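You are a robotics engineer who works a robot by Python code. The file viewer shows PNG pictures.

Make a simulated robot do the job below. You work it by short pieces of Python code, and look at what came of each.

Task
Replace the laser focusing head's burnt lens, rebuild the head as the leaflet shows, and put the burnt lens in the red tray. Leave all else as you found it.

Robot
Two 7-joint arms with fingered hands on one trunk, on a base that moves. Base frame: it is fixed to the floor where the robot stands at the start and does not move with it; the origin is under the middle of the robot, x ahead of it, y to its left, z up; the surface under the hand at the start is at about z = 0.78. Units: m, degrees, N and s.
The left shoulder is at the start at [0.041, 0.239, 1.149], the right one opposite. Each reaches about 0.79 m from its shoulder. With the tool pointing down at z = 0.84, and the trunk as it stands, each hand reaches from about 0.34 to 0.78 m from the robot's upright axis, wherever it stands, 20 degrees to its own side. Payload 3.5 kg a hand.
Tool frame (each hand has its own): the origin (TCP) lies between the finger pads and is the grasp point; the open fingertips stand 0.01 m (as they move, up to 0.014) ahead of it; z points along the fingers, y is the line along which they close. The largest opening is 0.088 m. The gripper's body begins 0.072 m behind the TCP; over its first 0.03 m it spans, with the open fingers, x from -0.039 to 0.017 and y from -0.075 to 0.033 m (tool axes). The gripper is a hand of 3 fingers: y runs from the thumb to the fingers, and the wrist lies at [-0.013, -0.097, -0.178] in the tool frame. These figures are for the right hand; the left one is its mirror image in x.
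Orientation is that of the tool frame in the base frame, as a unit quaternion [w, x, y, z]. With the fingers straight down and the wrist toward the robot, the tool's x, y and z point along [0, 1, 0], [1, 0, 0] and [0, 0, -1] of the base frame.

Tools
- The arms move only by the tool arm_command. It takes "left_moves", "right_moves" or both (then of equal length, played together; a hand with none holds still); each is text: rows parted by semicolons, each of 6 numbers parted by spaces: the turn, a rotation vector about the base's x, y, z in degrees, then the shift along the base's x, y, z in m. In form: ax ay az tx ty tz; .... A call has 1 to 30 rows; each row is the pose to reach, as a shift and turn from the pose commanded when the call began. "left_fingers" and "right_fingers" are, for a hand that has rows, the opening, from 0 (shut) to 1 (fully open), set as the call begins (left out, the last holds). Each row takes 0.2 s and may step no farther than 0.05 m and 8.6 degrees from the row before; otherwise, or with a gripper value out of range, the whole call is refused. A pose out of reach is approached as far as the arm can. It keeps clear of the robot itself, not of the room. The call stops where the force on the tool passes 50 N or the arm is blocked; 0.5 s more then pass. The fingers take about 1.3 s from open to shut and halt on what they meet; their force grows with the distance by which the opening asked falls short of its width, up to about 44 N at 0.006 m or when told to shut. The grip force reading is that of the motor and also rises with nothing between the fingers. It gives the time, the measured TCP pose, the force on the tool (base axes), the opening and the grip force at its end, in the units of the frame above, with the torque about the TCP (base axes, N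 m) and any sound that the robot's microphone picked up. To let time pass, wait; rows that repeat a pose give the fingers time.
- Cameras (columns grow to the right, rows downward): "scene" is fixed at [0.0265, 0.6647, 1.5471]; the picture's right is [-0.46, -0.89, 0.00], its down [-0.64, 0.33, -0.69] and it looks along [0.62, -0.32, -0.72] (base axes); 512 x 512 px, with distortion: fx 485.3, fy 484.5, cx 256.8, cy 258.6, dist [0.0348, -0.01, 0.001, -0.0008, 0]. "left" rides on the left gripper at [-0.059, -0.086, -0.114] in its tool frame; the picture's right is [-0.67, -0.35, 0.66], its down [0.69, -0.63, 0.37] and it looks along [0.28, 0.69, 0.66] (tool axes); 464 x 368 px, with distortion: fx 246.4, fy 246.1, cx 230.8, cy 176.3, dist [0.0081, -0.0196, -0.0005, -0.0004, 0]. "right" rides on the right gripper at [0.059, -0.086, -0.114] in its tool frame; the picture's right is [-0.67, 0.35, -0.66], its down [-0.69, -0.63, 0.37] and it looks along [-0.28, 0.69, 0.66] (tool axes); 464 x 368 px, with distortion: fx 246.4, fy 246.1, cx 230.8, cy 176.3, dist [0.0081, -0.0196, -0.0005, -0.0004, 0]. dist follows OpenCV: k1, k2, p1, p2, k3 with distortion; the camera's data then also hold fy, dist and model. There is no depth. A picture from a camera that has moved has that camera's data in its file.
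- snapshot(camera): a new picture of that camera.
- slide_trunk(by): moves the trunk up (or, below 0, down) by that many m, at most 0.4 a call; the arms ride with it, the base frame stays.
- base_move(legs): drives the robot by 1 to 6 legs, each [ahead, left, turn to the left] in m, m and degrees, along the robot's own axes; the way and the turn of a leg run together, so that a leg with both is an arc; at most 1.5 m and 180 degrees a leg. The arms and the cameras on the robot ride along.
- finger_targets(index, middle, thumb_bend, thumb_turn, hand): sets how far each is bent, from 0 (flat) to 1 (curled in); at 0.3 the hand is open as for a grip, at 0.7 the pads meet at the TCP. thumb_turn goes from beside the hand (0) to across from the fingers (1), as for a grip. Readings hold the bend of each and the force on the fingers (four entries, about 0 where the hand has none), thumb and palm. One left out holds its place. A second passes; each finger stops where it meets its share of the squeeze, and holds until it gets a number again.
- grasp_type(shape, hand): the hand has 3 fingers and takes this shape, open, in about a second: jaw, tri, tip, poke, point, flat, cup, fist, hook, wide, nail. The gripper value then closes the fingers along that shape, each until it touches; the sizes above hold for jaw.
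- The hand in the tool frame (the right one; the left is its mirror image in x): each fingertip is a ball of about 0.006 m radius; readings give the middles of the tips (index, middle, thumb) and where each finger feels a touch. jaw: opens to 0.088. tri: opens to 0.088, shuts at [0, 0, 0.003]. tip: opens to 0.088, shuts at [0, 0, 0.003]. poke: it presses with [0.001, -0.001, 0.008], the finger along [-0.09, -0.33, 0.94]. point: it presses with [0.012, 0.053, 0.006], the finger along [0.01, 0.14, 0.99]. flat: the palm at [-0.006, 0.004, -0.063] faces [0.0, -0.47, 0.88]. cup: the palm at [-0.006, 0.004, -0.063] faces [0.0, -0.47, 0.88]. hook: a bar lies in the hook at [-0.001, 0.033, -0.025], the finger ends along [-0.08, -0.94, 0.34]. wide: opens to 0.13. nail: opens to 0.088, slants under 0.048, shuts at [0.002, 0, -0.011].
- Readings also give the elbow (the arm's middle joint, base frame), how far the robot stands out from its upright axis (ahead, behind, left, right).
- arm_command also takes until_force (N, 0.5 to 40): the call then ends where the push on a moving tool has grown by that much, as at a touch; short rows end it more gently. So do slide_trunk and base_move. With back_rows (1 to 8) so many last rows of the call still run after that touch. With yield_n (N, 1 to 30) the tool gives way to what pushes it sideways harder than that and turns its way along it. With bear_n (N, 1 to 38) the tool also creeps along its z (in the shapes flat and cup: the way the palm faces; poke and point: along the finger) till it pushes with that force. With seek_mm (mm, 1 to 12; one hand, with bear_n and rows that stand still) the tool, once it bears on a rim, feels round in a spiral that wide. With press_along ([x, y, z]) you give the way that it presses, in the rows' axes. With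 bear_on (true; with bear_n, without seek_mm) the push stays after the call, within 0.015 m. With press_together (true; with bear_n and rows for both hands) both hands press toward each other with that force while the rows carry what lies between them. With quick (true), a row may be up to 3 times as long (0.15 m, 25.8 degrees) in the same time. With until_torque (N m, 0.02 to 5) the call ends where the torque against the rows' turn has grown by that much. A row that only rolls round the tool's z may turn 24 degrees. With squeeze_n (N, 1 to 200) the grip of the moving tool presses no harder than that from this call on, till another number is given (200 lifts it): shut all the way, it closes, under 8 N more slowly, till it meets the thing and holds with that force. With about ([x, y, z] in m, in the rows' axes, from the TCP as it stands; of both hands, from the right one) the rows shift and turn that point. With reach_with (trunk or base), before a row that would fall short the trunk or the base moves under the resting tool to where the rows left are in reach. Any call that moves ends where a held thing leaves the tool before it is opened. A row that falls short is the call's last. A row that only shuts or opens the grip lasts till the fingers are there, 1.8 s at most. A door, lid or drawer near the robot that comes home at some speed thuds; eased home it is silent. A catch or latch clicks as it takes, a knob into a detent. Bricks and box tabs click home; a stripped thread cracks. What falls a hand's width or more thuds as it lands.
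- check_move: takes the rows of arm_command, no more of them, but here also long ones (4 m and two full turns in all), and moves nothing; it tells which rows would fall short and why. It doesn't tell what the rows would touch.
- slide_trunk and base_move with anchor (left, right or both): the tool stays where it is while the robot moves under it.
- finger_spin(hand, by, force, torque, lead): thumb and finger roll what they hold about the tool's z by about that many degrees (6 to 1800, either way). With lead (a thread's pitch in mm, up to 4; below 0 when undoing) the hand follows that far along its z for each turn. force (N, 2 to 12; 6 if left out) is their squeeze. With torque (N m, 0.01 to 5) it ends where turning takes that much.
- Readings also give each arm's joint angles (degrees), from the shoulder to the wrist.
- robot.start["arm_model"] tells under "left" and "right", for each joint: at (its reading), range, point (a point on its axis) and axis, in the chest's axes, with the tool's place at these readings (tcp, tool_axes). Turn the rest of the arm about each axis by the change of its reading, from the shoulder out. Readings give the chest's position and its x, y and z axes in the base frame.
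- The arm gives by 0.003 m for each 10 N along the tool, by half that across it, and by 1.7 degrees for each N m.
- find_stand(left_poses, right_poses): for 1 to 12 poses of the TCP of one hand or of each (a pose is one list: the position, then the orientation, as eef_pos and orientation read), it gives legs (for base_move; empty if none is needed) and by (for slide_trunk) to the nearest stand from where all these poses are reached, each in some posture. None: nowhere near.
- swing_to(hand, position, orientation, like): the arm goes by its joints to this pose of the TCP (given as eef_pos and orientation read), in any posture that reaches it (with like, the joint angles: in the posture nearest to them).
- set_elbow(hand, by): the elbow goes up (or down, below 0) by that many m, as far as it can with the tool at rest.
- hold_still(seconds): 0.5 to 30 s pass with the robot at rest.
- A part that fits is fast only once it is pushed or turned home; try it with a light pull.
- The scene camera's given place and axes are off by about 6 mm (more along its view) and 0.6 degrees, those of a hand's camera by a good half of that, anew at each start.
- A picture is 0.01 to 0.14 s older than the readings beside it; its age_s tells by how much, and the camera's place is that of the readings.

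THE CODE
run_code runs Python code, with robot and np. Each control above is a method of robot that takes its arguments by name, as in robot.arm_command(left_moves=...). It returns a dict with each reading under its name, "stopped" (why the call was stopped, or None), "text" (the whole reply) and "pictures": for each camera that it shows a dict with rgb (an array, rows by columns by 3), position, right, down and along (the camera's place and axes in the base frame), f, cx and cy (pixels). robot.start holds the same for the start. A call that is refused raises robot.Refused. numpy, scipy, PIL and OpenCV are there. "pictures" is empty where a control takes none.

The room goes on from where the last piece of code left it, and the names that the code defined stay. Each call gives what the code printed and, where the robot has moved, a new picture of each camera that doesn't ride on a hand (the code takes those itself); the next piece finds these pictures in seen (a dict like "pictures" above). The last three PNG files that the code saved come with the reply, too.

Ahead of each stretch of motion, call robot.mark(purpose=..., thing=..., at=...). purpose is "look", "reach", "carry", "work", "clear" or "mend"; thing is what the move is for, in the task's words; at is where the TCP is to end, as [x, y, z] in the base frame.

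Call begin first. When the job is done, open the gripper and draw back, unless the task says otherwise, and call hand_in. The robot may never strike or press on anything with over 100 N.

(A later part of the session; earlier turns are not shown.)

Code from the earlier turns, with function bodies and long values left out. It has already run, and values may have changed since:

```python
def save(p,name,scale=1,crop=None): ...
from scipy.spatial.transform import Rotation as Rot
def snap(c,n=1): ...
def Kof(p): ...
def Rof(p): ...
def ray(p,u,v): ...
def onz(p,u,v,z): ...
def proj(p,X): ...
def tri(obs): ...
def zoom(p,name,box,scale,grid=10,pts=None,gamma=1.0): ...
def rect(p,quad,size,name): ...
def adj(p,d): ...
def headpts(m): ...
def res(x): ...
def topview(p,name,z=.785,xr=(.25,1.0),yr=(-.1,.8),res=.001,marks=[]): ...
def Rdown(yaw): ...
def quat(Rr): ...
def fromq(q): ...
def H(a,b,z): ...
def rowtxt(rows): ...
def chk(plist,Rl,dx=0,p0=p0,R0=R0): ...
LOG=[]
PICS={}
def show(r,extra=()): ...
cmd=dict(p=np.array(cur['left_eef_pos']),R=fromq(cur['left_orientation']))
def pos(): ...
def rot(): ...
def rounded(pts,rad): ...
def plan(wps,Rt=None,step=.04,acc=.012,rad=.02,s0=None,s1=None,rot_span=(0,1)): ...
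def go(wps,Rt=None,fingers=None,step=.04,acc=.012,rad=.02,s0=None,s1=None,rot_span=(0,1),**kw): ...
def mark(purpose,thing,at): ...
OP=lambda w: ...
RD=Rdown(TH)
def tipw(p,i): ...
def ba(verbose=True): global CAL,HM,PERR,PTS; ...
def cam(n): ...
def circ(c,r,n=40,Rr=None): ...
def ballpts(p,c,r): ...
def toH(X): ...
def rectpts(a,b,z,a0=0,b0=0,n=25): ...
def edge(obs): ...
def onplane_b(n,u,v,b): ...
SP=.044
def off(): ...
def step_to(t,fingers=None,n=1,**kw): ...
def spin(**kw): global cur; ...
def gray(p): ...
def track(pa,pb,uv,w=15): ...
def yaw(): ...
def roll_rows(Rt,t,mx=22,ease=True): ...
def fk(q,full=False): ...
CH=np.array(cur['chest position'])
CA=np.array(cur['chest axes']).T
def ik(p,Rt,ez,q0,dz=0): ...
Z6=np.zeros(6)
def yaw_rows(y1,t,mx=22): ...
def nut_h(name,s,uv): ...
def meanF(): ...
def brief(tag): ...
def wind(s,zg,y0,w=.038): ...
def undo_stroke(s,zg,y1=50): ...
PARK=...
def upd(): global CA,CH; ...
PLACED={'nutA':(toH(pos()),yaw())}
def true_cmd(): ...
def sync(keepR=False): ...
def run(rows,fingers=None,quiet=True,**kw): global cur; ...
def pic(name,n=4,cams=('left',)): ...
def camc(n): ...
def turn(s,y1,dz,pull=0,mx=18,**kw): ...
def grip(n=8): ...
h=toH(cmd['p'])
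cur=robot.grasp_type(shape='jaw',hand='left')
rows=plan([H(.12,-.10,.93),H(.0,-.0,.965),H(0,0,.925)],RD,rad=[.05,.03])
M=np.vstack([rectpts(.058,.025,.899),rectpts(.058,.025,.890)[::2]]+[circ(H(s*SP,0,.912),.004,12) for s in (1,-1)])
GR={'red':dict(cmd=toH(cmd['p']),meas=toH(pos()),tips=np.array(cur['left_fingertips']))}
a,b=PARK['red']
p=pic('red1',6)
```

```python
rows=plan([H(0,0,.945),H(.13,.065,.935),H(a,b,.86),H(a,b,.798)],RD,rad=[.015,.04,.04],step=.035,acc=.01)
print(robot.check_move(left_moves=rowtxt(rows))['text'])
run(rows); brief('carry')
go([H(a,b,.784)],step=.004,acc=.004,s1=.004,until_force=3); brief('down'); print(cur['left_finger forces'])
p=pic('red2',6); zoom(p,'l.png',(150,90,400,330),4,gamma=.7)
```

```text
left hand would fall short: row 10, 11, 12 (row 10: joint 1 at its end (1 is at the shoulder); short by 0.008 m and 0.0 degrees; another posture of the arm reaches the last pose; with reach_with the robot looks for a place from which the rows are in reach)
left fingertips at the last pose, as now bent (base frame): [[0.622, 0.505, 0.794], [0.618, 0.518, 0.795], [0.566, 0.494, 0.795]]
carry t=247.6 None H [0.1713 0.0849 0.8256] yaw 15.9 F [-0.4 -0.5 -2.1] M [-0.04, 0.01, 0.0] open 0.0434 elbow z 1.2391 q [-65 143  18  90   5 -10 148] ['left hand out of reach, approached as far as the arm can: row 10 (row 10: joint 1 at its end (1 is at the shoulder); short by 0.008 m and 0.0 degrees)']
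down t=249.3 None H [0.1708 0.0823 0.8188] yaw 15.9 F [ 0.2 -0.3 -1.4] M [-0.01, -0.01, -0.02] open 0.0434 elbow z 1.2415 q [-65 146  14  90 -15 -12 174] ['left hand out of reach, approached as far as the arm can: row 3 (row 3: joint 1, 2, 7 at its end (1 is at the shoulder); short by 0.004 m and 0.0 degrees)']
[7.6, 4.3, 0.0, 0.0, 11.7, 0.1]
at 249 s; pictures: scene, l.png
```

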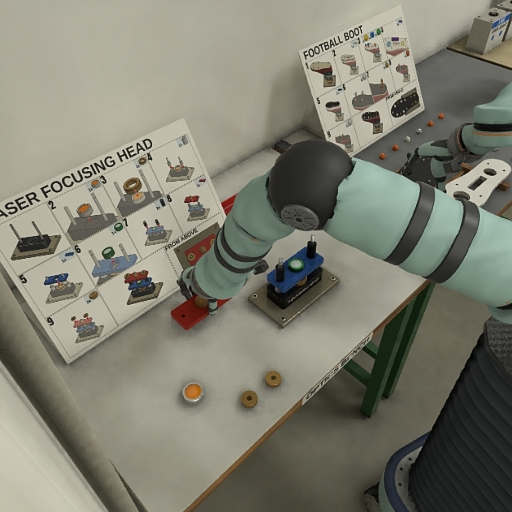

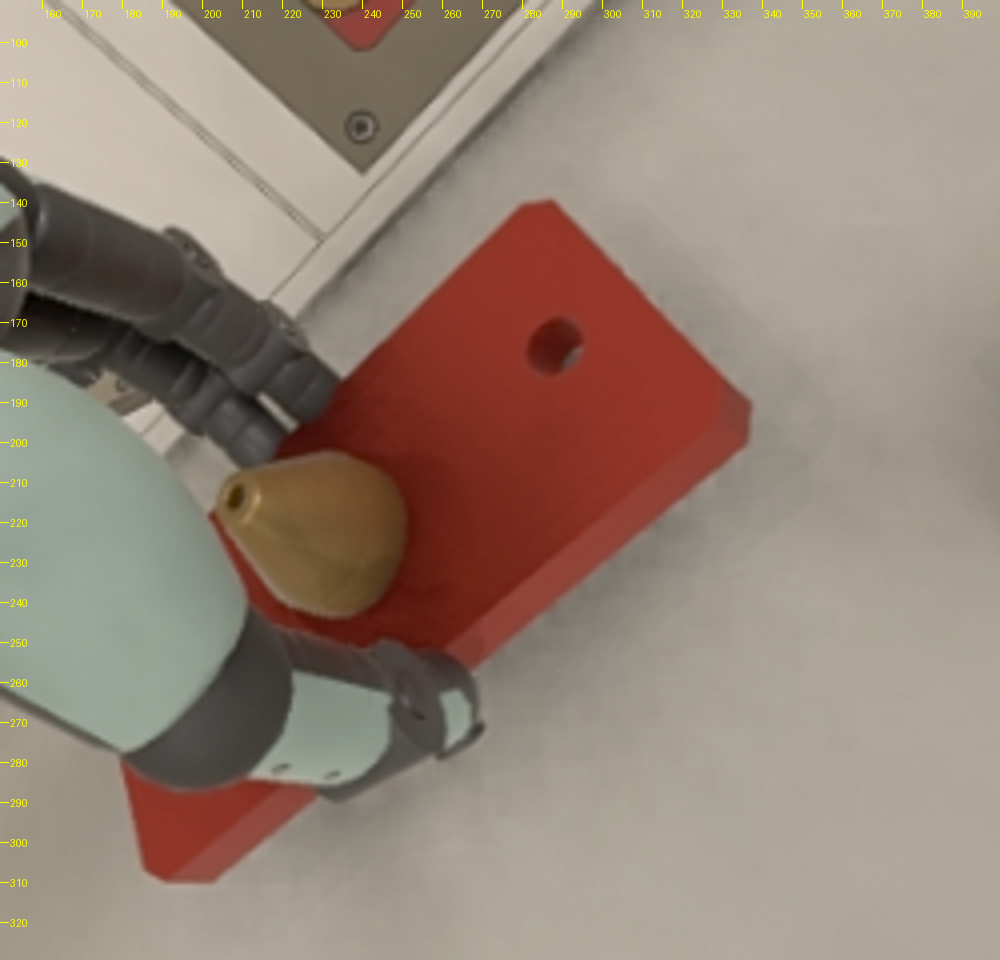

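```python
def ok(rows):
    t=robot.check_move(left_moves=rowtxt(rows))['text']; return t.startswith('every row'),t.split('\n')[0][:150]
print(toH(cmd['p']))
for (a_,b_) in ((.17,.04),(.17,-.005),(.2,.085),(.23,.085),(.2,.04),(.14,.085)):
    print(a_,b_,ok(plan([H(a_,b_,.82),H(a_,b_,.785)],RD,step=.02)))
upd()
def simik(q,poses,W=np.ones(7),k0=0.0,sub=2):
    q=np.array(q,float); T,RT=fk(q); out=[]
    bias=None
    for (p,Rt) in poses:
        if bias is None: bias=p-(CH+CA@T)
        for it in range(sub+2):
            T,RT,pp,ax=fk(q,True)
            e=np.r_[CA.T@(p-bias-CH)-T,CA.T@Rot.from_matrix(Rt.as_matrix()@(CA@RT).T).as_rotvec()]
            J=np.vstack([np.cross(ax,T-pp).T,ax.T]); Wi=np.diag(1/W)
            Jp=Wi@J.T@np.linalg.inv(J@Wi@J.T+1e-6*np.eye(6))
            q=q+np.degrees(Jp@e)*(1/(sub-it) if it<sub else 1)
        out.append(q.copy())
    return np.array(out)
def poses_of(p0,R0,wps,Rt,**kw):
    sv=dict(cmd); cmd['p']=np.array(p0); cmd['R']=R0
    rows=plan(wps,Rt,**kw); cmd.update(sv)
    return [(np.array(p0),R0)]+[(p0+r[3:],Rot.from_rotvec(r[:3],degrees=True)*R0) for r in rows]
cases=[([-36.8,68.4,66.2,134,114.2,-93.9,45.7],poses_of(np.array([.399,.4527,1.04]),Rdown(0),[H(.055,-.03,.975)],RD),[-27.3,114.7,26.9,132.8,77.9,-64.3,99.4]),
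([-36,63,14,129,47,-57,63],poses_of(H(.18,-.115,.794),RD,[H(.18,-.115,.84),H(.12,-.10,.93),H(0,0,.965),H(0,0,.925)],RD,rad=[.01,.05,.03]),[-44,139,33,125,66,-51,119]),
([47,80,-38,128,94,-127,148],poses_of(H(.044,0,.941),Rdown(50),[H(.10,-.04,.945),H(.235,-.115,.87),H(.235,-.115,.812)],RD,rad=.05,rot_span=(0,.8)),[31,118,-86,127,-14,-28,142]),
([76,72,-70,126,96,-123,159],poses_of(H(-.044,0,.934),Rdown(46),[H(-SP,0,.955),H(.05,-.07,.945),H(.18,-.115,.86),H(.18,-.115,.803)],RD,rad=[.015,.05,.05],rot_span=(0,.8)),[-37,64,16,130,48,-58,63]),
([31,115,-87,124,-15,-30,143],poses_of(H(.235,-.115,.794),RD,[H(.235,-.115,.85),H(.19,-.09,.97)],RD,rad=.03),[23,147,-57,137,33,-10,108]),
([58,71,-34,94,151,-107,-31],poses_of(H(-SP,0,.995),Rdown(-100),[H(-SP,0,.9115)],None),[48,66,-33,93,141,-101,-39])]
for q0,ps,q1 in cases: print(simik(q0,ps)[-1].round(0),q1)
```

```text
[0.1696 0.0841 0.8193]
0.17 0.04 (False, 'left hand would fall short: row 4, 5 (row 4: joint 1, 2, 7 at its end (1 is at the shoulder); short by 0.005 m and 0.0 degrees; another posture of the')
0.17 -0.005 (True, 'every row is in reach')
0.2 0.085 (False, 'left hand would fall short: row 2, 3, 4 (row 2: joint 1, 2, 7 at its end (1 is at the shoulder); short by 0.019 m and 0.0 degrees; another posture of ')
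0.23 0.085 (False, 'left hand would fall short: row 2, 3, 4, 5, 6 (row 2: joint 1, 2, 7 at its end (1 is at the shoulder); short by 0.018 m and 0.0 degrees; another postu')
0.2 0.04 (False, 'left hand would fall short: row 5, 6 (row 5: joint 1, 7 at its end (1 is at the shoulder); short by 0.013 m and 0.0 degrees; another posture of the ar')
0.14 0.085 (False, 'left hand would fall short: row 2, 3, 4 (row 2: joint 1, 2 at its end (1 is at the shoulder); short by 0.015 m and 0.0 degrees; another posture of the')
[-27. 114.  27. 133.  78. -65.  99.] [-27.3, 114.7, 26.9, 132.8, 77.9, -64.3, 99.4]
[-41. 142.  28. 124.  64. -47. 122.] [-44, 139, 33, 125, 66, -51, 119]
[ 30. 118. -85. 126. -14. -28. 142.] [31, 118, -86, 127, -14, -28, 142]
[ 39. 113. -90. 133.   2. -41. 132.] [-37, 64, 16, 130, 48, -58, 63]
[ 19. 148. -56. 136.   9.  -8. 131.] [23, 147, -57, 137, 33, -10, 108]
[  49.   66.  -33.   93.  140. -101.  -39.] [48, 66, -33, 93, 141, -101, -39]
at 249 s; pictures: scene
```

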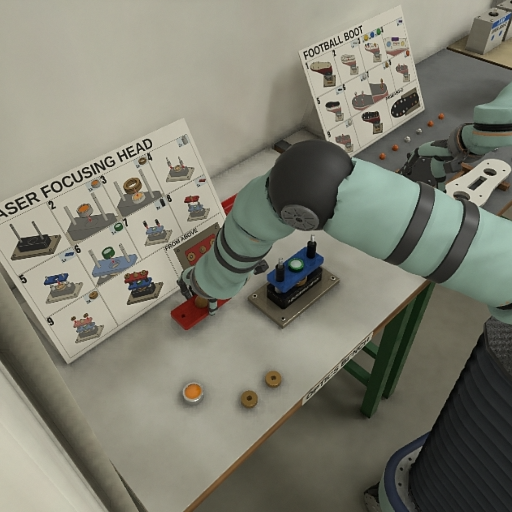

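```python
def safe(rows,fingers=None,**kw):
    g,t=ok(rows)
    if not g: raise RuntimeError(t)
    return run(rows,fingers,**kw)
PARK['red']=(.17,-.01); PARK['blue']=(.17,.08)
a,b=PARK['red']
mark('carry','red plate',H(a,b,.79))
safe(plan([H(a,b,.82),H(a,b,.798)],RD,step=.025,acc=.008,rad=.02)); brief('carry')
safe(plan([H(a,b,.785)],step=.004,acc=.004,s1=.004),until_force=3); brief('down'); print(cur['left_finger forces'],toH(cmd['p']))
p=pic('red2',6); zoom(p,'l.png',(150,90,400,330),4,gamma=.7)
```

```text
carry t=251.1 None H [ 0.1702 -0.0093  0.7971] yaw 15.8 F [ 0.8 -0.3 -1.2] M [-0.01, -0.02, 0.04] open 0.0434 elbow z 1.2422 q [-63 133  14 110   3 -29 151] []
down t=252.4 stopped in row 4 (left hand): the force on the tool changed by as much as was asked; the commanded pose now lies on the row's line, as far along as the tool got H [ 0.1706 -0.0074  0.7922] yaw 15.8 F [-0.4  1.3 -0.9] M [0.04, -0.01, 0.01] open 0.0438 elbow z 1.2424 q [-67 136  15 108  -3 -30 160] []
[8.1, 4.2, 0.0, 0.0, 11.9, 0.0] [ 0.1701 -0.0098  0.7907]
at 252 s; pictures: scene, l.png
```

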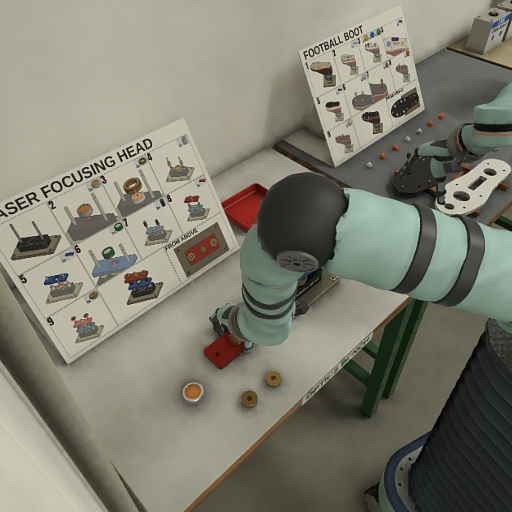

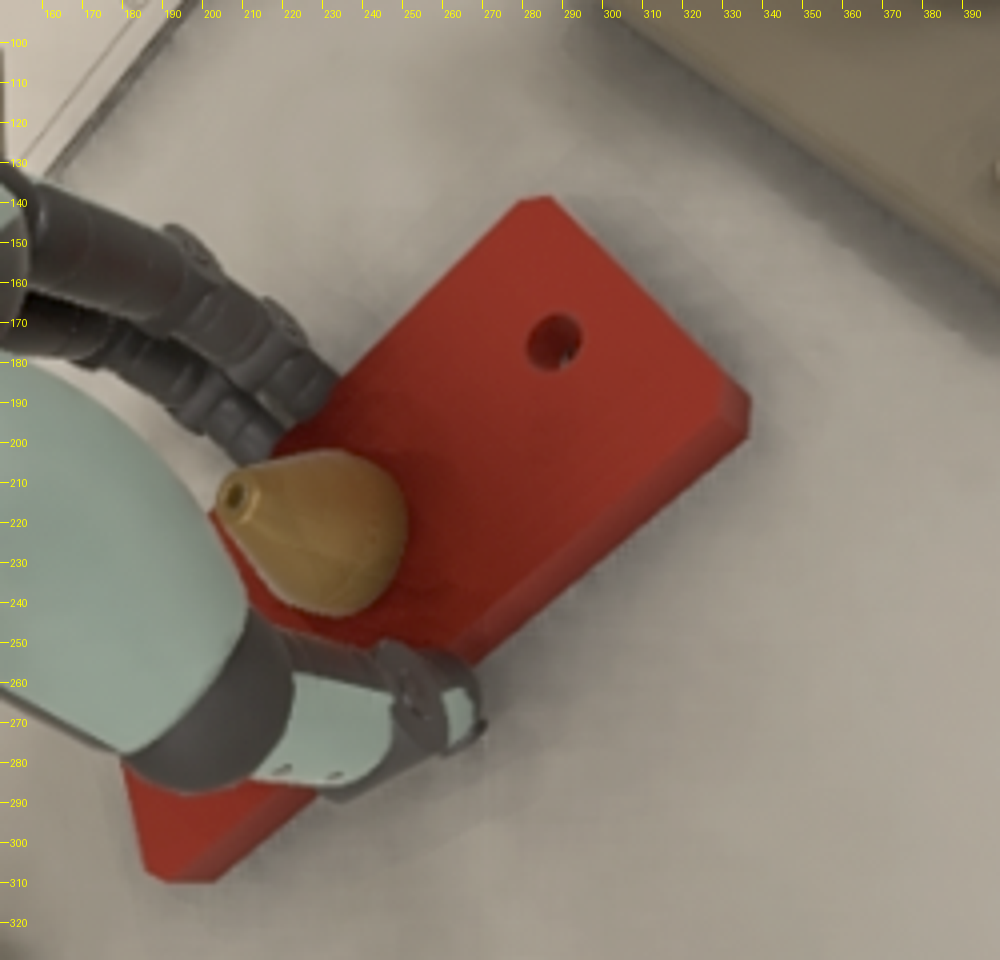

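```python
PLACED['red']=(toH(cmd['p']),16)
h=toH(cmd['p'])
mark('clear','red plate',H(h[0],h[1],.95))
safe([Z6]+plan([H(h[0],h[1],.86),H(.15,h[1],.955)],RD,rad=.04),fingers=OP(.066)); brief('up')
p=pic('t',6,('left','scene')); save(p,'l.png',2); zoom(PICS['t_scene'],'s.png',(170,215,350,420),5,gamma=.8)
upd(); qa=np.array(cur['left_joint angles'])
def trip(src,zs,dst,zd): return [H(*src,zs),H(*src,.95),H(*dst,.9),H(*dst,zd),H(*dst,.9)]
for ez in (1.08,1.03,.99):
    qb,c=ik(H(SP,0,.96),RD,ez,np.array([16,70,-8,128,73,-99,89.])); print('ez',ez,qb.round(0),c<1e-6)
    print(np.array([toH(CH+CA@fk(qa+(qb-qa)*t)[0]) for t in np.linspace(0,1,9)]).round(3).T)
    q=qb; p0=H(SP,0,.96)
    for src,zs,dst,zd in (((SP,0),.88,PARK['spA'],.81),((-SP,0),.88,PARK['spB'],.81),((0,0),.853,PARK['blue'],.79),((0,0),.83,PARK['ring'],.79)):
        w=[H(*src,.95)]+trip(src,zs,dst,zd); Q=[]
        for wp in w:
            if np.linalg.norm(wp-p0)<1e-4: continue
            Qs=simik(q,poses_of(p0,RD,[wp],None)); q=Qs[-1]; p0=wp; Q+=list(Qs)
        Q=np.array(Q); print('   ',Q.min(0).round(0),Q.max(0).round(0))
```

```text
up t=255.2 None H [ 0.1502 -0.011   0.9548] yaw 15.8 F [-1.4 -0.2 -0.2] M [0.04, 0.0, 0.03] open 0.0656 elbow z 1.3689 q [ -9 146 -25 124  23 -12 133] []
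ez 1.08 [  21.   77.   -6.  129.   83. -101.   92.] True
[[ 0.149  0.142  0.136  0.13   0.121  0.108  0.09   0.068  0.044]
 [-0.013  0.009  0.024  0.032  0.034  0.031  0.024  0.013 -0.   ]
 [ 0.959  0.963  0.967  0.969  0.967  0.964  0.961  0.959  0.96 ]]
    [ -28.   52.  -11.  126.   49. -101.   65.] [ 21.  77.  27. 144.  83. -77.  92.]
    [ -28.   60.  -29.  126.   42. -119.   74.] [ 41.  79.  27. 148.  83. -82. 110.]
    [ -17.   63.  -25.   92.   60. -107.   48.] [ 33.  81.  10. 148.  81. -62. 102.]
    [  -6.   62.  -27.   78.   55. -108.   17.] [ 33.  80.  18. 130.  88. -57. 101.]
ez 1.03 [  20.   67.    0.  129.   84. -113.   91.] True
[[ 0.149  0.14   0.133  0.126  0.117  0.104  0.087  0.066  0.044]
 [-0.013  0.011  0.028  0.037  0.039  0.034  0.025  0.013 -0.   ]
 [ 0.959  0.962  0.966  0.968  0.967  0.964  0.96   0.959  0.96 ]]
    [ -23.   39.   -4.  126.   52. -113.   54.] [ 20.  67.  27. 145.  84. -85.  91.]
    [ -21.   49.  -22.  126.   45. -128.   69.] [ 37.  64.  27. 149.  84. -89. 108.]
    [ -12.   49.  -15.   92.   58. -120.   39.] [ 29.  65.  13. 149.  83. -74.  99.]
    [   3.   48.  -16.   79.   54. -121.   11.] [ 28.  62.  30. 130.  83. -72.  99.]
ez 0.99 [  21.   57.    5.  129.   85. -124.   89.] True
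[[ 0.149  0.138  0.131  0.124  0.115  0.102  0.085  0.065  0.044]
 [-0.013  0.014  0.032  0.041  0.042  0.037  0.026  0.013 -0.   ]
 [ 0.959  0.962  0.967  0.969  0.968  0.965  0.962  0.96   0.96 ]]
    [ -19.   28.    2.  126.   53. -124.   46.] [ 21.  57.  29. 145.  85. -92.  89.]
    [ -16.   37.  -15.  125.   46. -137.   64.] [ 35.  52.  29. 149.  84. -95. 107.]
    [  -8.   40.   -8.   93.   56. -132.   33.] [ 27.  52.  19. 149.  83. -81.  97.]
    [  10.   40.   -8.   79.   52. -135.    7.] [ 27.  50.  37. 129.  83. -81.  97.]
at 255 s; pictures: scene, l.png, s.png
```

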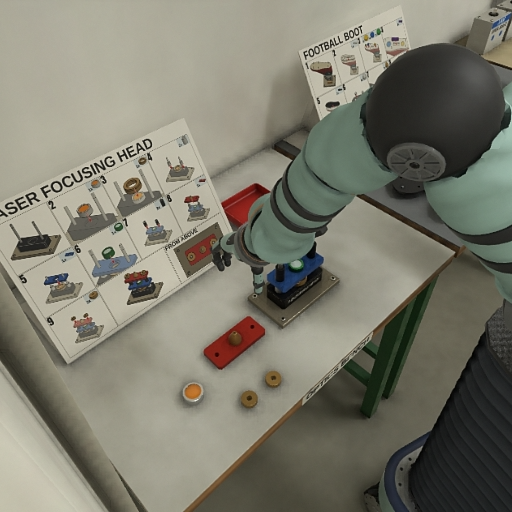

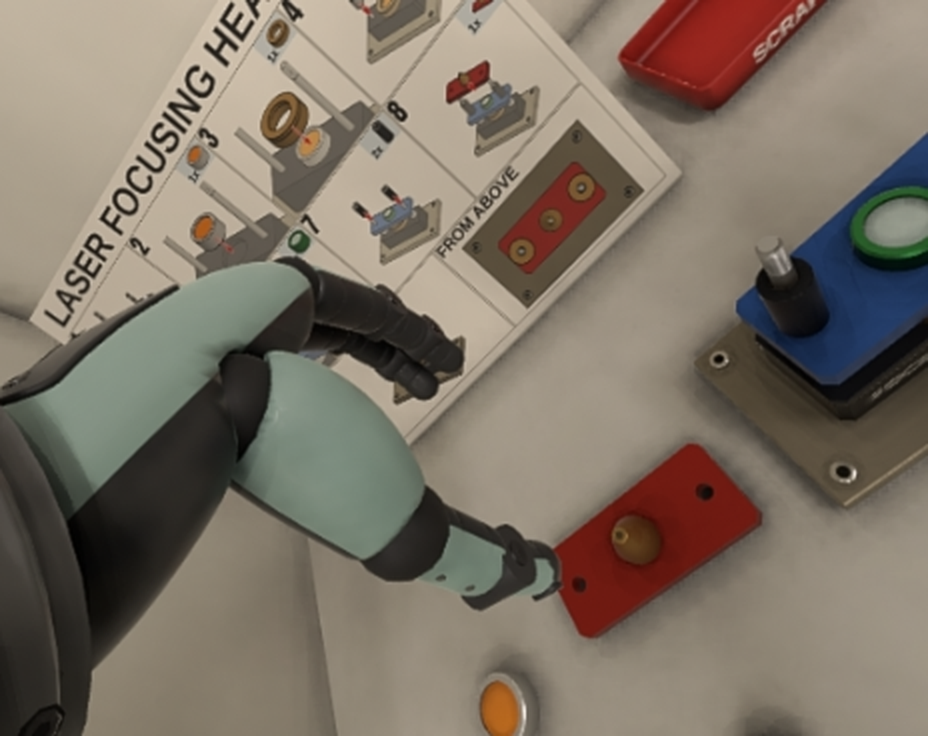

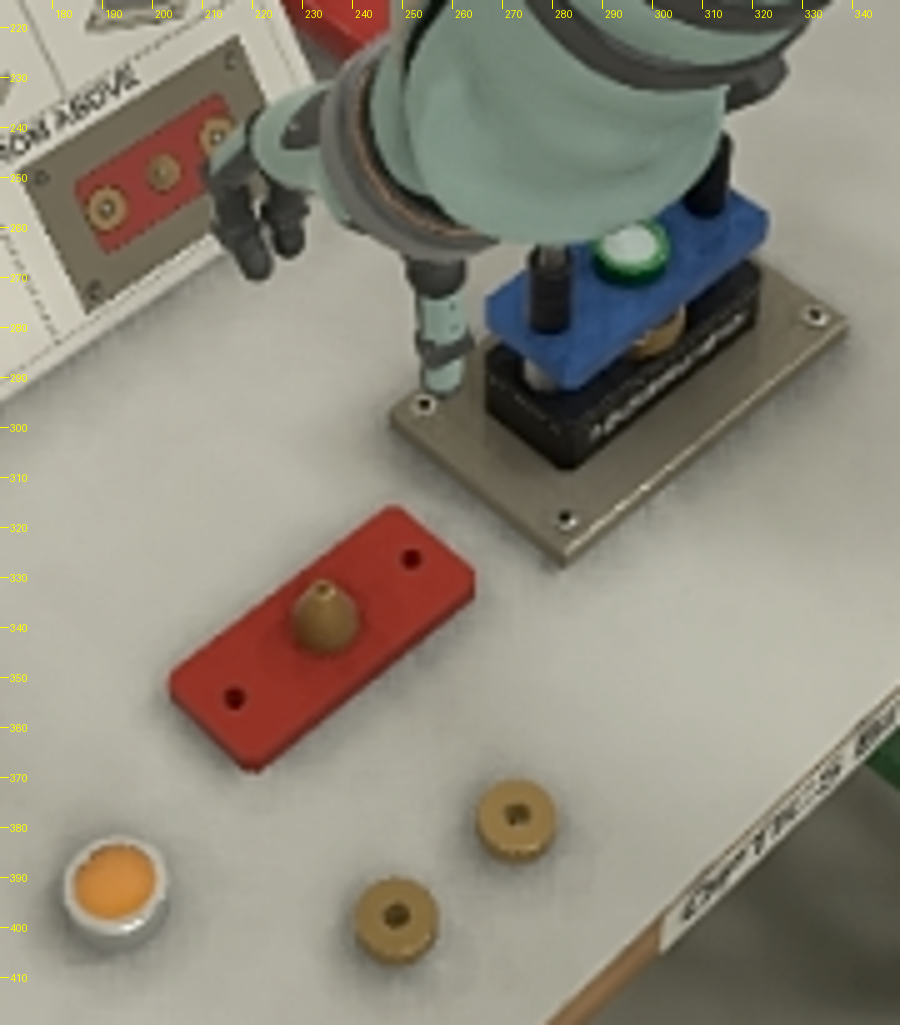

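```python
PARK.update(spA=(.275,.075),spB=(.335,.075),ring=(.125,-.10))
def swing(t,Rt,ez,q0,floor=None):
    global cur
    upd(); qa=np.array(cur['left_joint angles']); qb,c=ik(t,Rt,ez,np.array(q0,float)); assert c<1e-6
    path=np.array([toH(CH+CA@fk(qa+(qb-qa)*s)[0]) for s in np.linspace(0,1,11)])
    if floor: assert path[:,2].min()>floor,path
    cur=robot.swing_to(hand='left',position=[float(v) for v in t],orientation=quat(Rt),like=[float(v) for v in qb]); LOG.append(cur['text'])
    cmd['p']=true_cmd(); cmd['R']=Rt; brief('swing')
mark('reach','left black sleeve',H(SP-.0015,0,.88))
swing(H(SP-.0015,0,.95),RD,1.05,[20,70,0,129,84,-110,91],floor=.94)
p=pic('u',6)
M=np.vstack([circ(H(s*SP,0,z),r,20) for s in (1,-1) for z,r in ((.912,.0035),(.889,.0085),(.853,.0085))]+[rectpts(.058,.025,.853)])
zoom(p,'l.png',(210,100,420,310),5,gamma=.6,pts=proj(camc('u'),M))
```

```text
swing t=257.5 None H [ 0.0415 -0.0005  0.95  ] yaw 16.1 F [0.1 0.  0.5] M [0.0, -0.03, -0.01] open 0.0656 elbow z 1.0635 q [  20   74   -6  130   82 -104   93] []
at 257 s; pictures: scene, l.png
```

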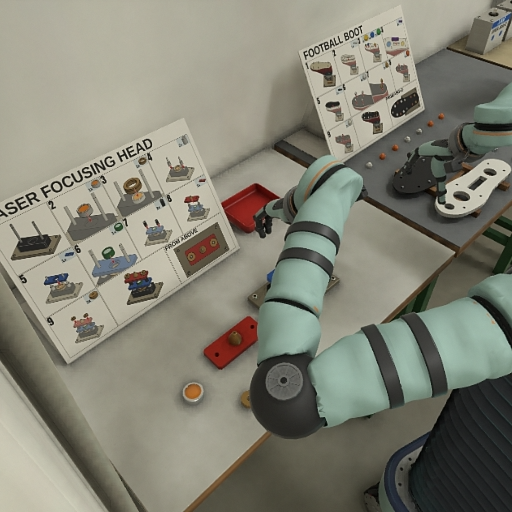

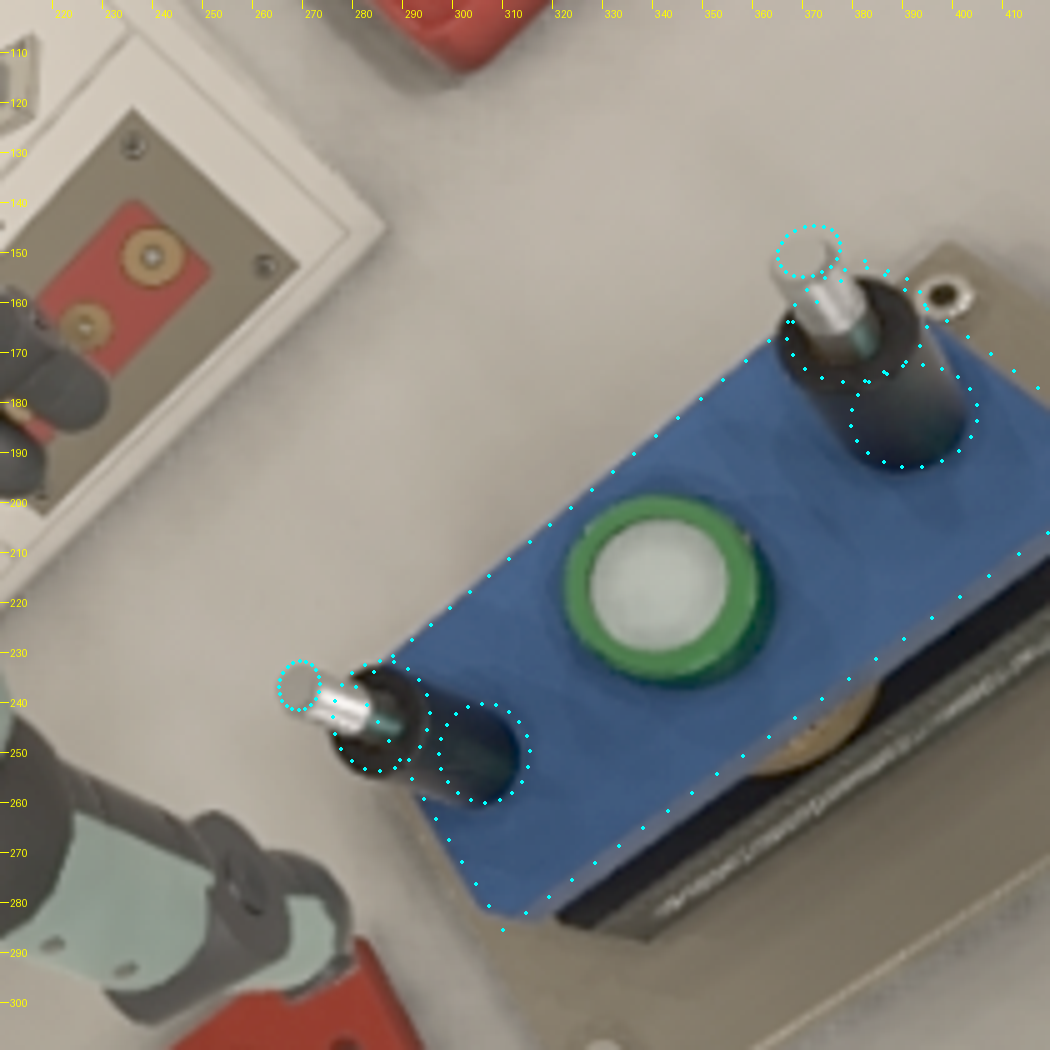

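```python
ZS=.879
safe(plan([H(SP-.0015,0,ZS)],RD,step=.025,acc=.008,s1=.003),fingers=OP(.034)); brief('down')
grip(6); brief('grip'); print(cur['left_fingertips'],cur['left_finger forces'])
GR['spA']=dict(cmd=toH(cmd['p']),meas=toH(pos()),tips=np.array(cur['left_fingertips']))
p=pic('spA0',6)
a,b=PARK['spA']
mark('carry','left black sleeve',H(a,b,.805))
safe(plan([H(SP-.0015,0,.948)],step=.005,acc=.004,s1=.005),until_force=5); brief('lift'); print(cur['left_fingertips'],cur['left_finger forces'])
p=pic('spA1',6)
zoom(PICS['spA0'],'s.png',(180,170,310,290),8,gamma=.6); zoom(p,'l.png',(180,170,310,290),8,gamma=.6)
```

```text
down t=259.2 None H [ 0.0425 -0.0003  0.8802] yaw 16.3 F [ 0.1 -0.2 -0.3] M [-0.01, 0.02, 0.0] open 0.0342 elbow z 1.0199 q [ 14  67 -10 127  66 -96  88] []
grip t=260.7 None H [ 0.0424 -0.0002  0.8802] yaw 16.3 F [-0.08  0.01  0.14] M [-0.02, 0.03, 0.01] open 0.0118 elbow z 1.0199 q [ 14  67 -10 127  66 -96  88] []
[[-0.0044, 0.0097, 0.0036], [0.0091, 0.0115, 0.0023], [-0.0001, -0.0136, 0.0026]] [2.4, 2.1, 0.1, 0.1, 4.7, 0.0]
lift t=264.0 None H [ 0.0414 -0.0004  0.9499] yaw 15.8 F [0.  0.4 0.5] M [0.01, -0.02, 0.0] open 0.0101 elbow z 1.0655 q [  20   75   -6  130   82 -103   92] []
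[[-0.0044, 0.0097, 0.0036], [0.0099, 0.0113, 0.0036], [0.0005, -0.0135, 0.0027]] [2.1, 2.3, 0.0, 0.0, 3.9, 0.0]
at 264 s; pictures: scene, s.png, l.png
```

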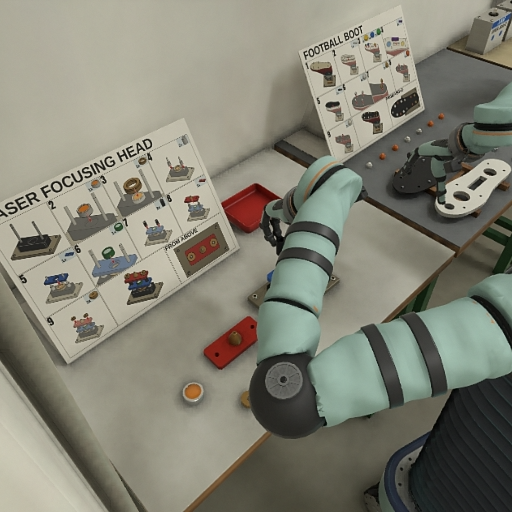

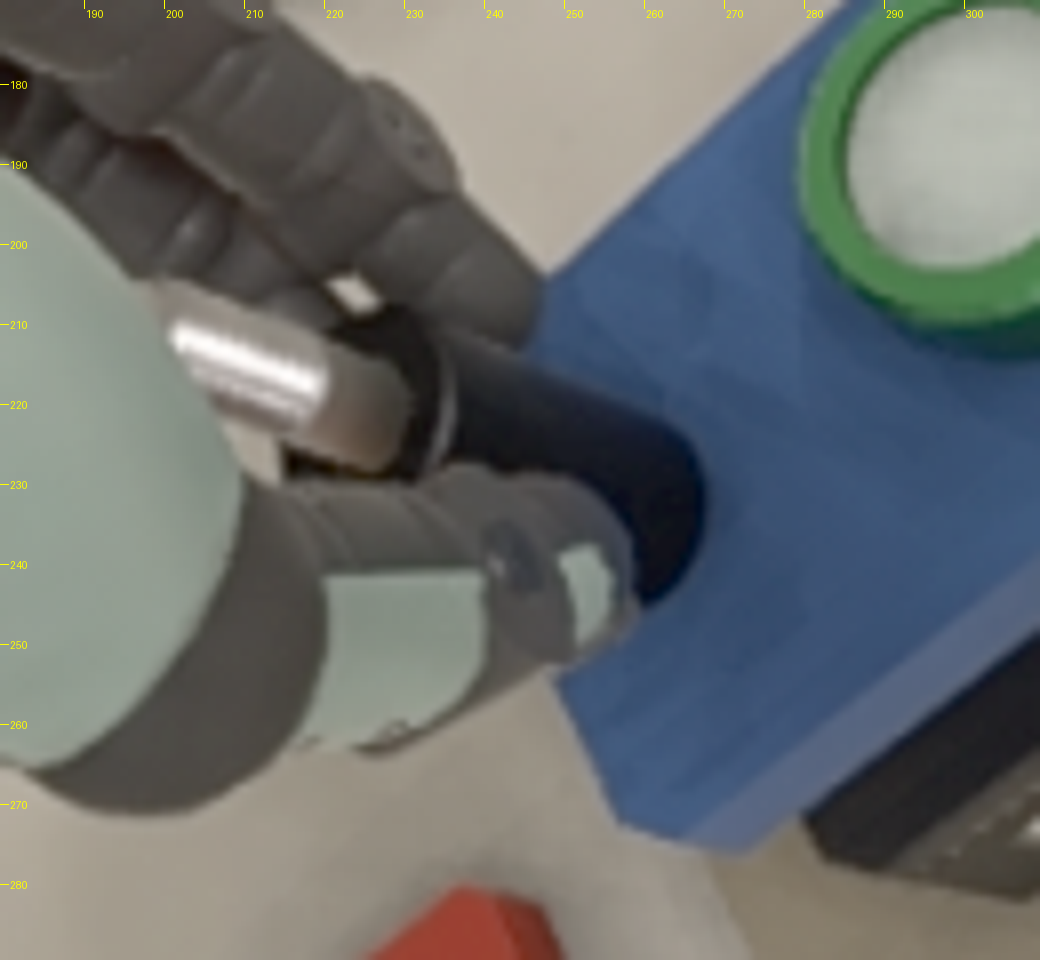

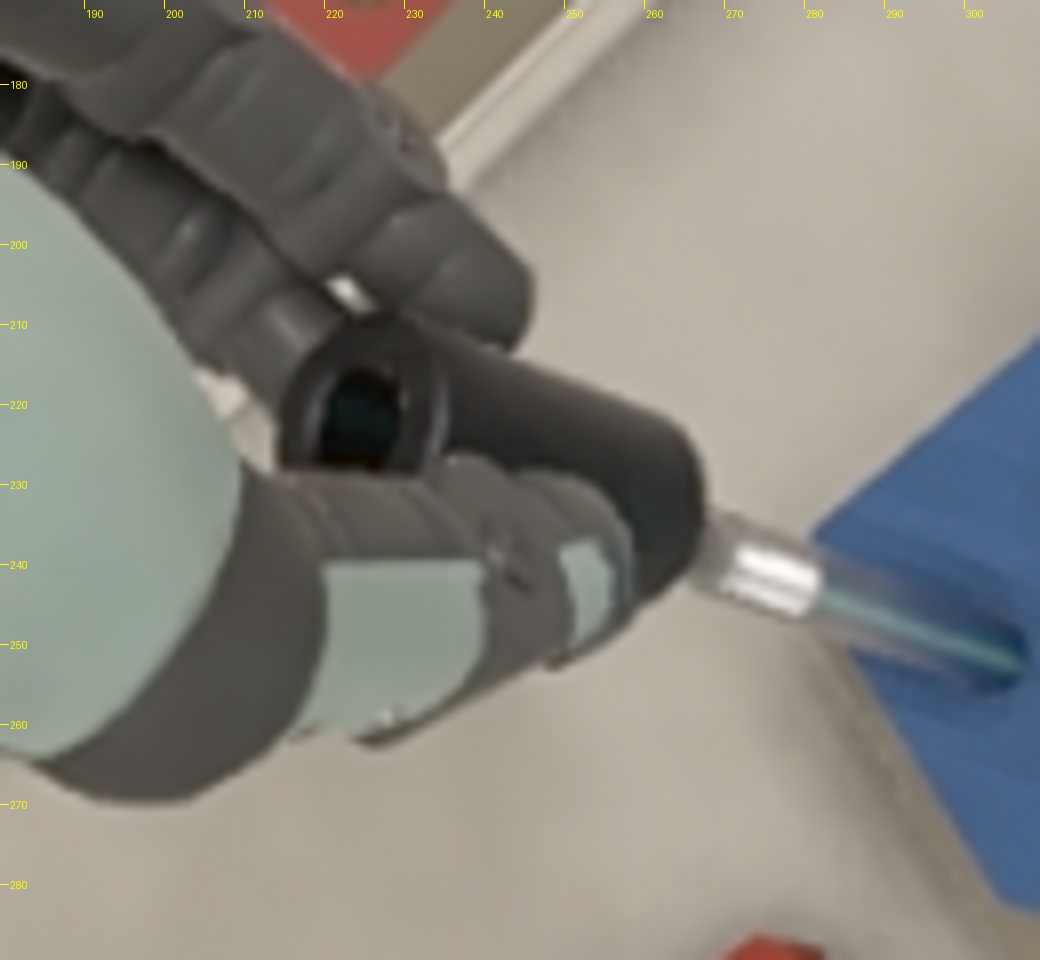

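```python
def carry_down(wps,zfast,zend,Rt=None,f=2.5,rad=.04,**kw):
    Rt=RD if Rt is None else Rt
    last=np.array(wps[-1]); 
    safe(plan(list(wps)+[np.r_[last[:2],zfast]],Rt,rad=rad,**kw)); brief('carry')
    safe(plan([np.r_[last[:2],zend]],step=.003,acc=.003,s1=.003),until_force=f); brief('down'); print(toH(cmd['p']),cur['left_finger forces'])
carry_down([H(.2,.055,.945),H(a,b,.88)],.812,.799,f=2,rad=.06)
p=pic('spA2',6); zoom(p,'l.png',(180,170,310,290),8,gamma=.6)
```

```text
carry t=266.7 None H [0.2744 0.0743 0.8129] yaw 15.8 F [-0.6 -0.5 -0.3] M [0.03, -0.03, 0.0] open 0.0087 elbow z 0.9862 q [  5  59  14  83  74 -67  23] []
down t=268.1 stopped in row 5 (left hand): the force on the tool changed by as much as was asked; the commanded pose now lies on the row's line, as far along as the tool got H [0.2748 0.0757 0.8058] yaw 15.8 F [-0.2  0.2  0.2] M [0.0, -0.01, 0.01] open 0.0089 elbow z 0.9821 q [  5  58  14  82  73 -67  22] []
[0.2749 0.075  0.8059] [2.4, 3.6, 0.0, 0.0, 5.6, 0.0]
at 268 s; pictures: scene, l.png
```

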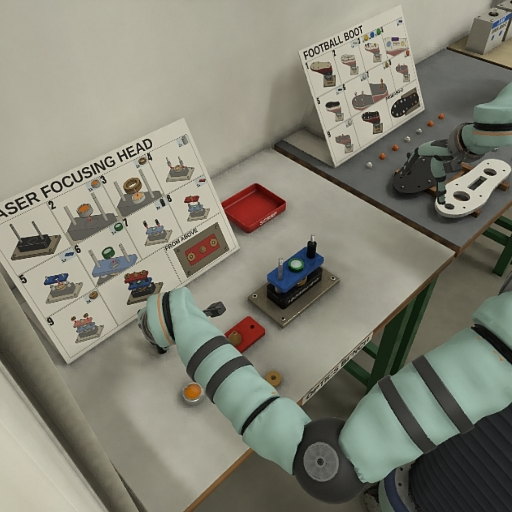

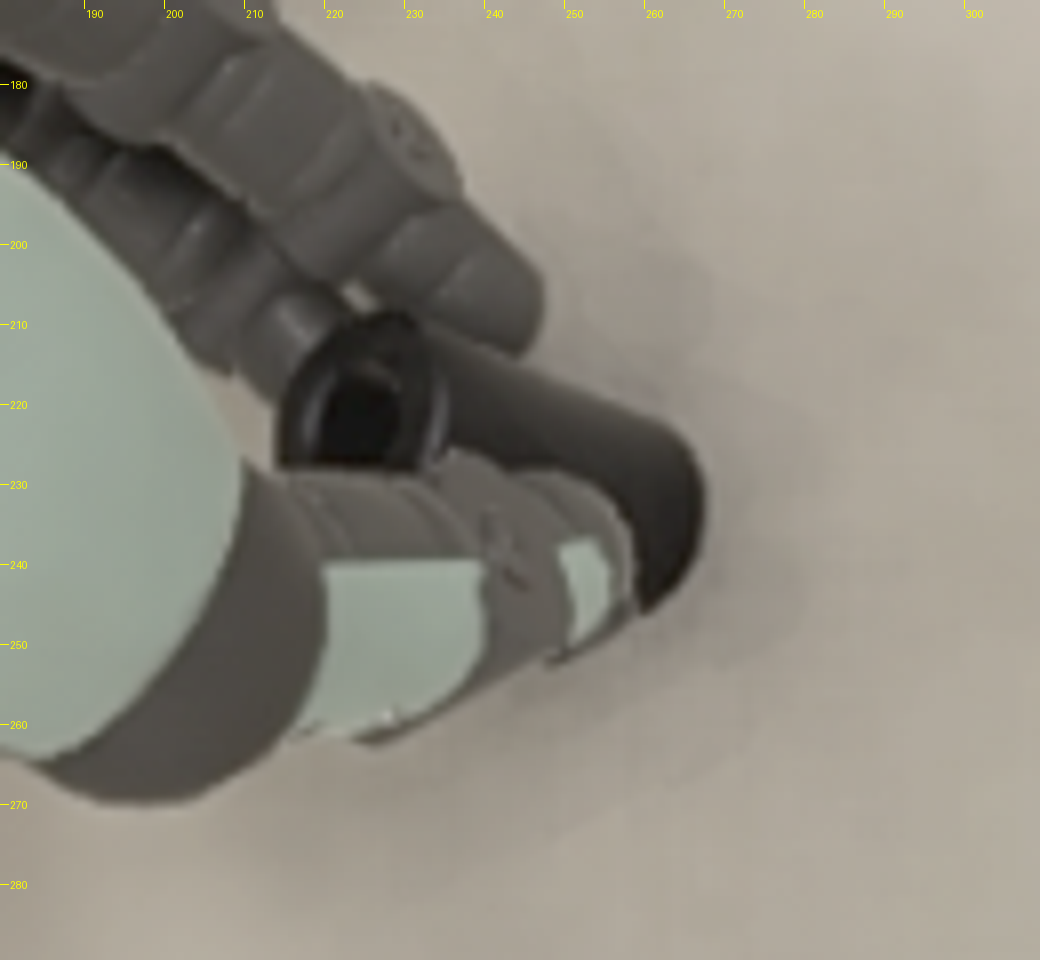

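```python
PLACED['spA']=(toH(cmd['p']),16); h=toH(cmd['p'])
mark('clear','left black sleeve',H(h[0],h[1],.86))
run([Z6],fingers=OP(.036))
mark('reach','right black sleeve',H(-SP-.0015,0,ZS))
safe(plan([H(h[0],h[1],.87),H(.16,.04,.955),H(-SP-.0015,0,.955),H(-SP-.0015,0,ZS)],RD,rad=[.03,.06,.03],s1=.003,acc=.01)); brief('at B')
p=pic('v',4,('left','scene'))
zoom(PICS['v'],'s.png',(180,170,310,290),8,gamma=.6)
```

```text
at B t=273.1 None H [-0.0449 -0.0003  0.8805] yaw 16.0 F [0.1 0.3 0.1] M [0.01, -0.02, -0.01] open 0.0335 elbow z 1.0057 q [  34   60  -30  126   67 -110  105] []
at 273 s; pictures: scene, s.png
```

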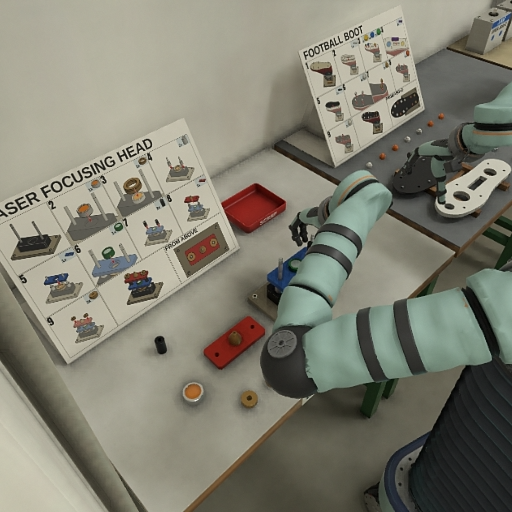

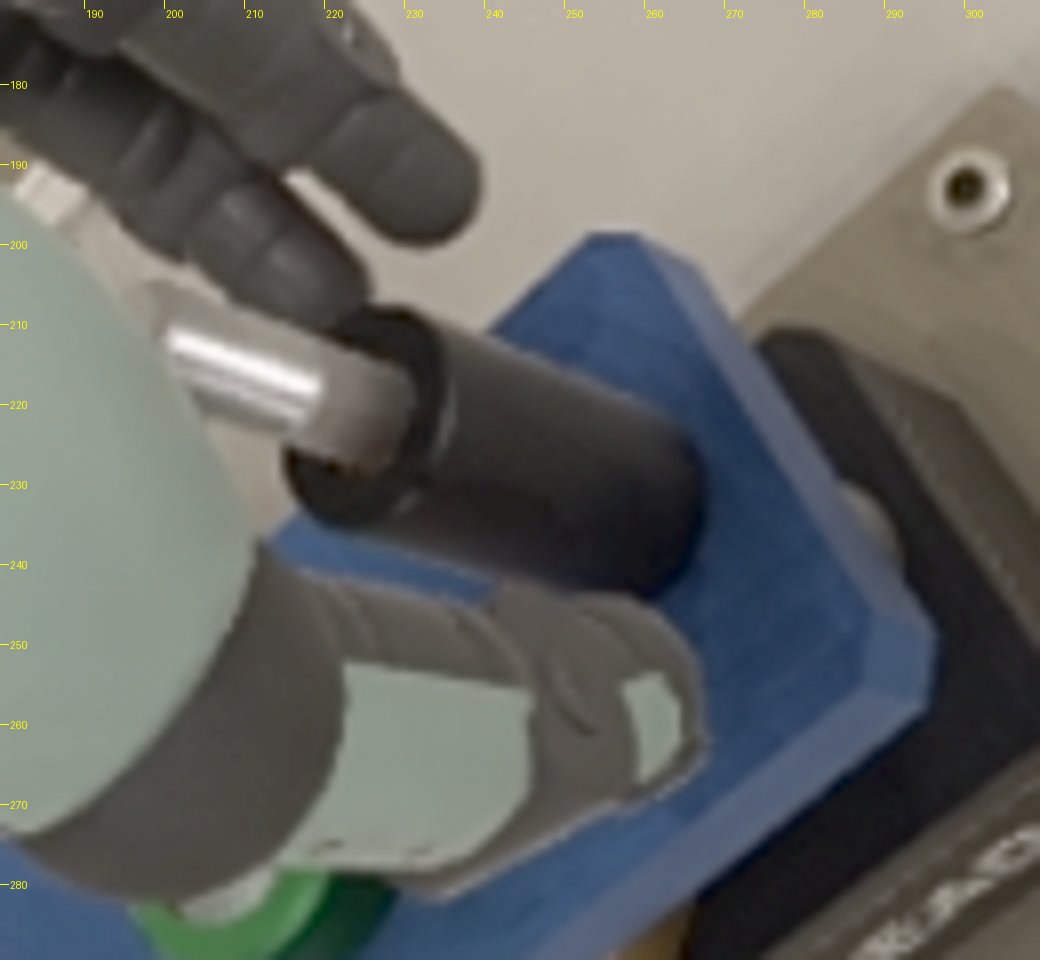

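```python
grip(6); brief('grip'); print(cur['left_fingertips'],cur['left_finger forces'])
GR['spB']=dict(cmd=toH(cmd['p']),meas=toH(pos()),tips=np.array(cur['left_fingertips']))
p=pic('spB0',6)
a,b=PARK['spB']
mark('carry','right black sleeve',H(a,b,.806))
safe(plan([H(-SP-.0015,0,.948)],step=.005,acc=.005,s1=.005),until_force=5); brief('lift')
assert not cur['stopped']
p=pic('spB1',6)
carry_down([H(.04,.035,.955),H(.25,.065,.94),H(a,b,.89)],.811,.799,f=2,rad=.06)
p=pic('spB2',6)
zoom(PICS['spB1'],'s.png',(180,170,310,290),8,gamma=.6); zoom(p,'l.png',(180,170,310,290),8,gamma=.6)
```

```text
grip t=274.7 None H [-0.0453 -0.0005  0.8808] yaw 16.0 F [ 0.22 -0.15  0.15] M [0.02, -0.02, -0.01] open 0.0093 elbow z 1.0057 q [  34   60  -30  127   67 -110  105] []
[[-0.0053, 0.0102, 0.0035], [0.0089, 0.0114, 0.0041], [-0.0006, -0.0124, 0.0039]] [3.0, 2.6, 0.0, 0.0, 5.5, 0.1]
lift t=278.0 None H [-0.0453  0.      0.9488] yaw 16.0 F [ 0.4  0.7 -1.3] M [-0.01, 0.0, -0.01] open 0.0089 elbow z 1.0504 q [  42   65  -27  130   84 -119  111] []
carry t=281.4 None H [0.3344 0.0756 0.8107] yaw 16.0 F [ 0.5  0.2 -0.5] M [0.04, -0.01, 0.0] open 0.0098 elbow z 0.9963 q [  6  61  17  71  81 -65   9] []
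down t=282.9 stopped in row 5 (left hand): the force on the tool changed by as much as was asked; the commanded pose now lies on the row's line, as far along as the tool got H [0.3352 0.0746 0.8047] yaw 16.0 F [-0.2 -0.4  1. ] M [-0.01, -0.01, 0.0] open 0.0099 elbow z 0.9919 q [  6  60  17  70  80 -64   8] []
[0.335  0.075  0.8049] [3.1, 3.8, 0.0, 0.1, 6.0, 0.0]
at 283 s; pictures: scene, s.png, l.png
```

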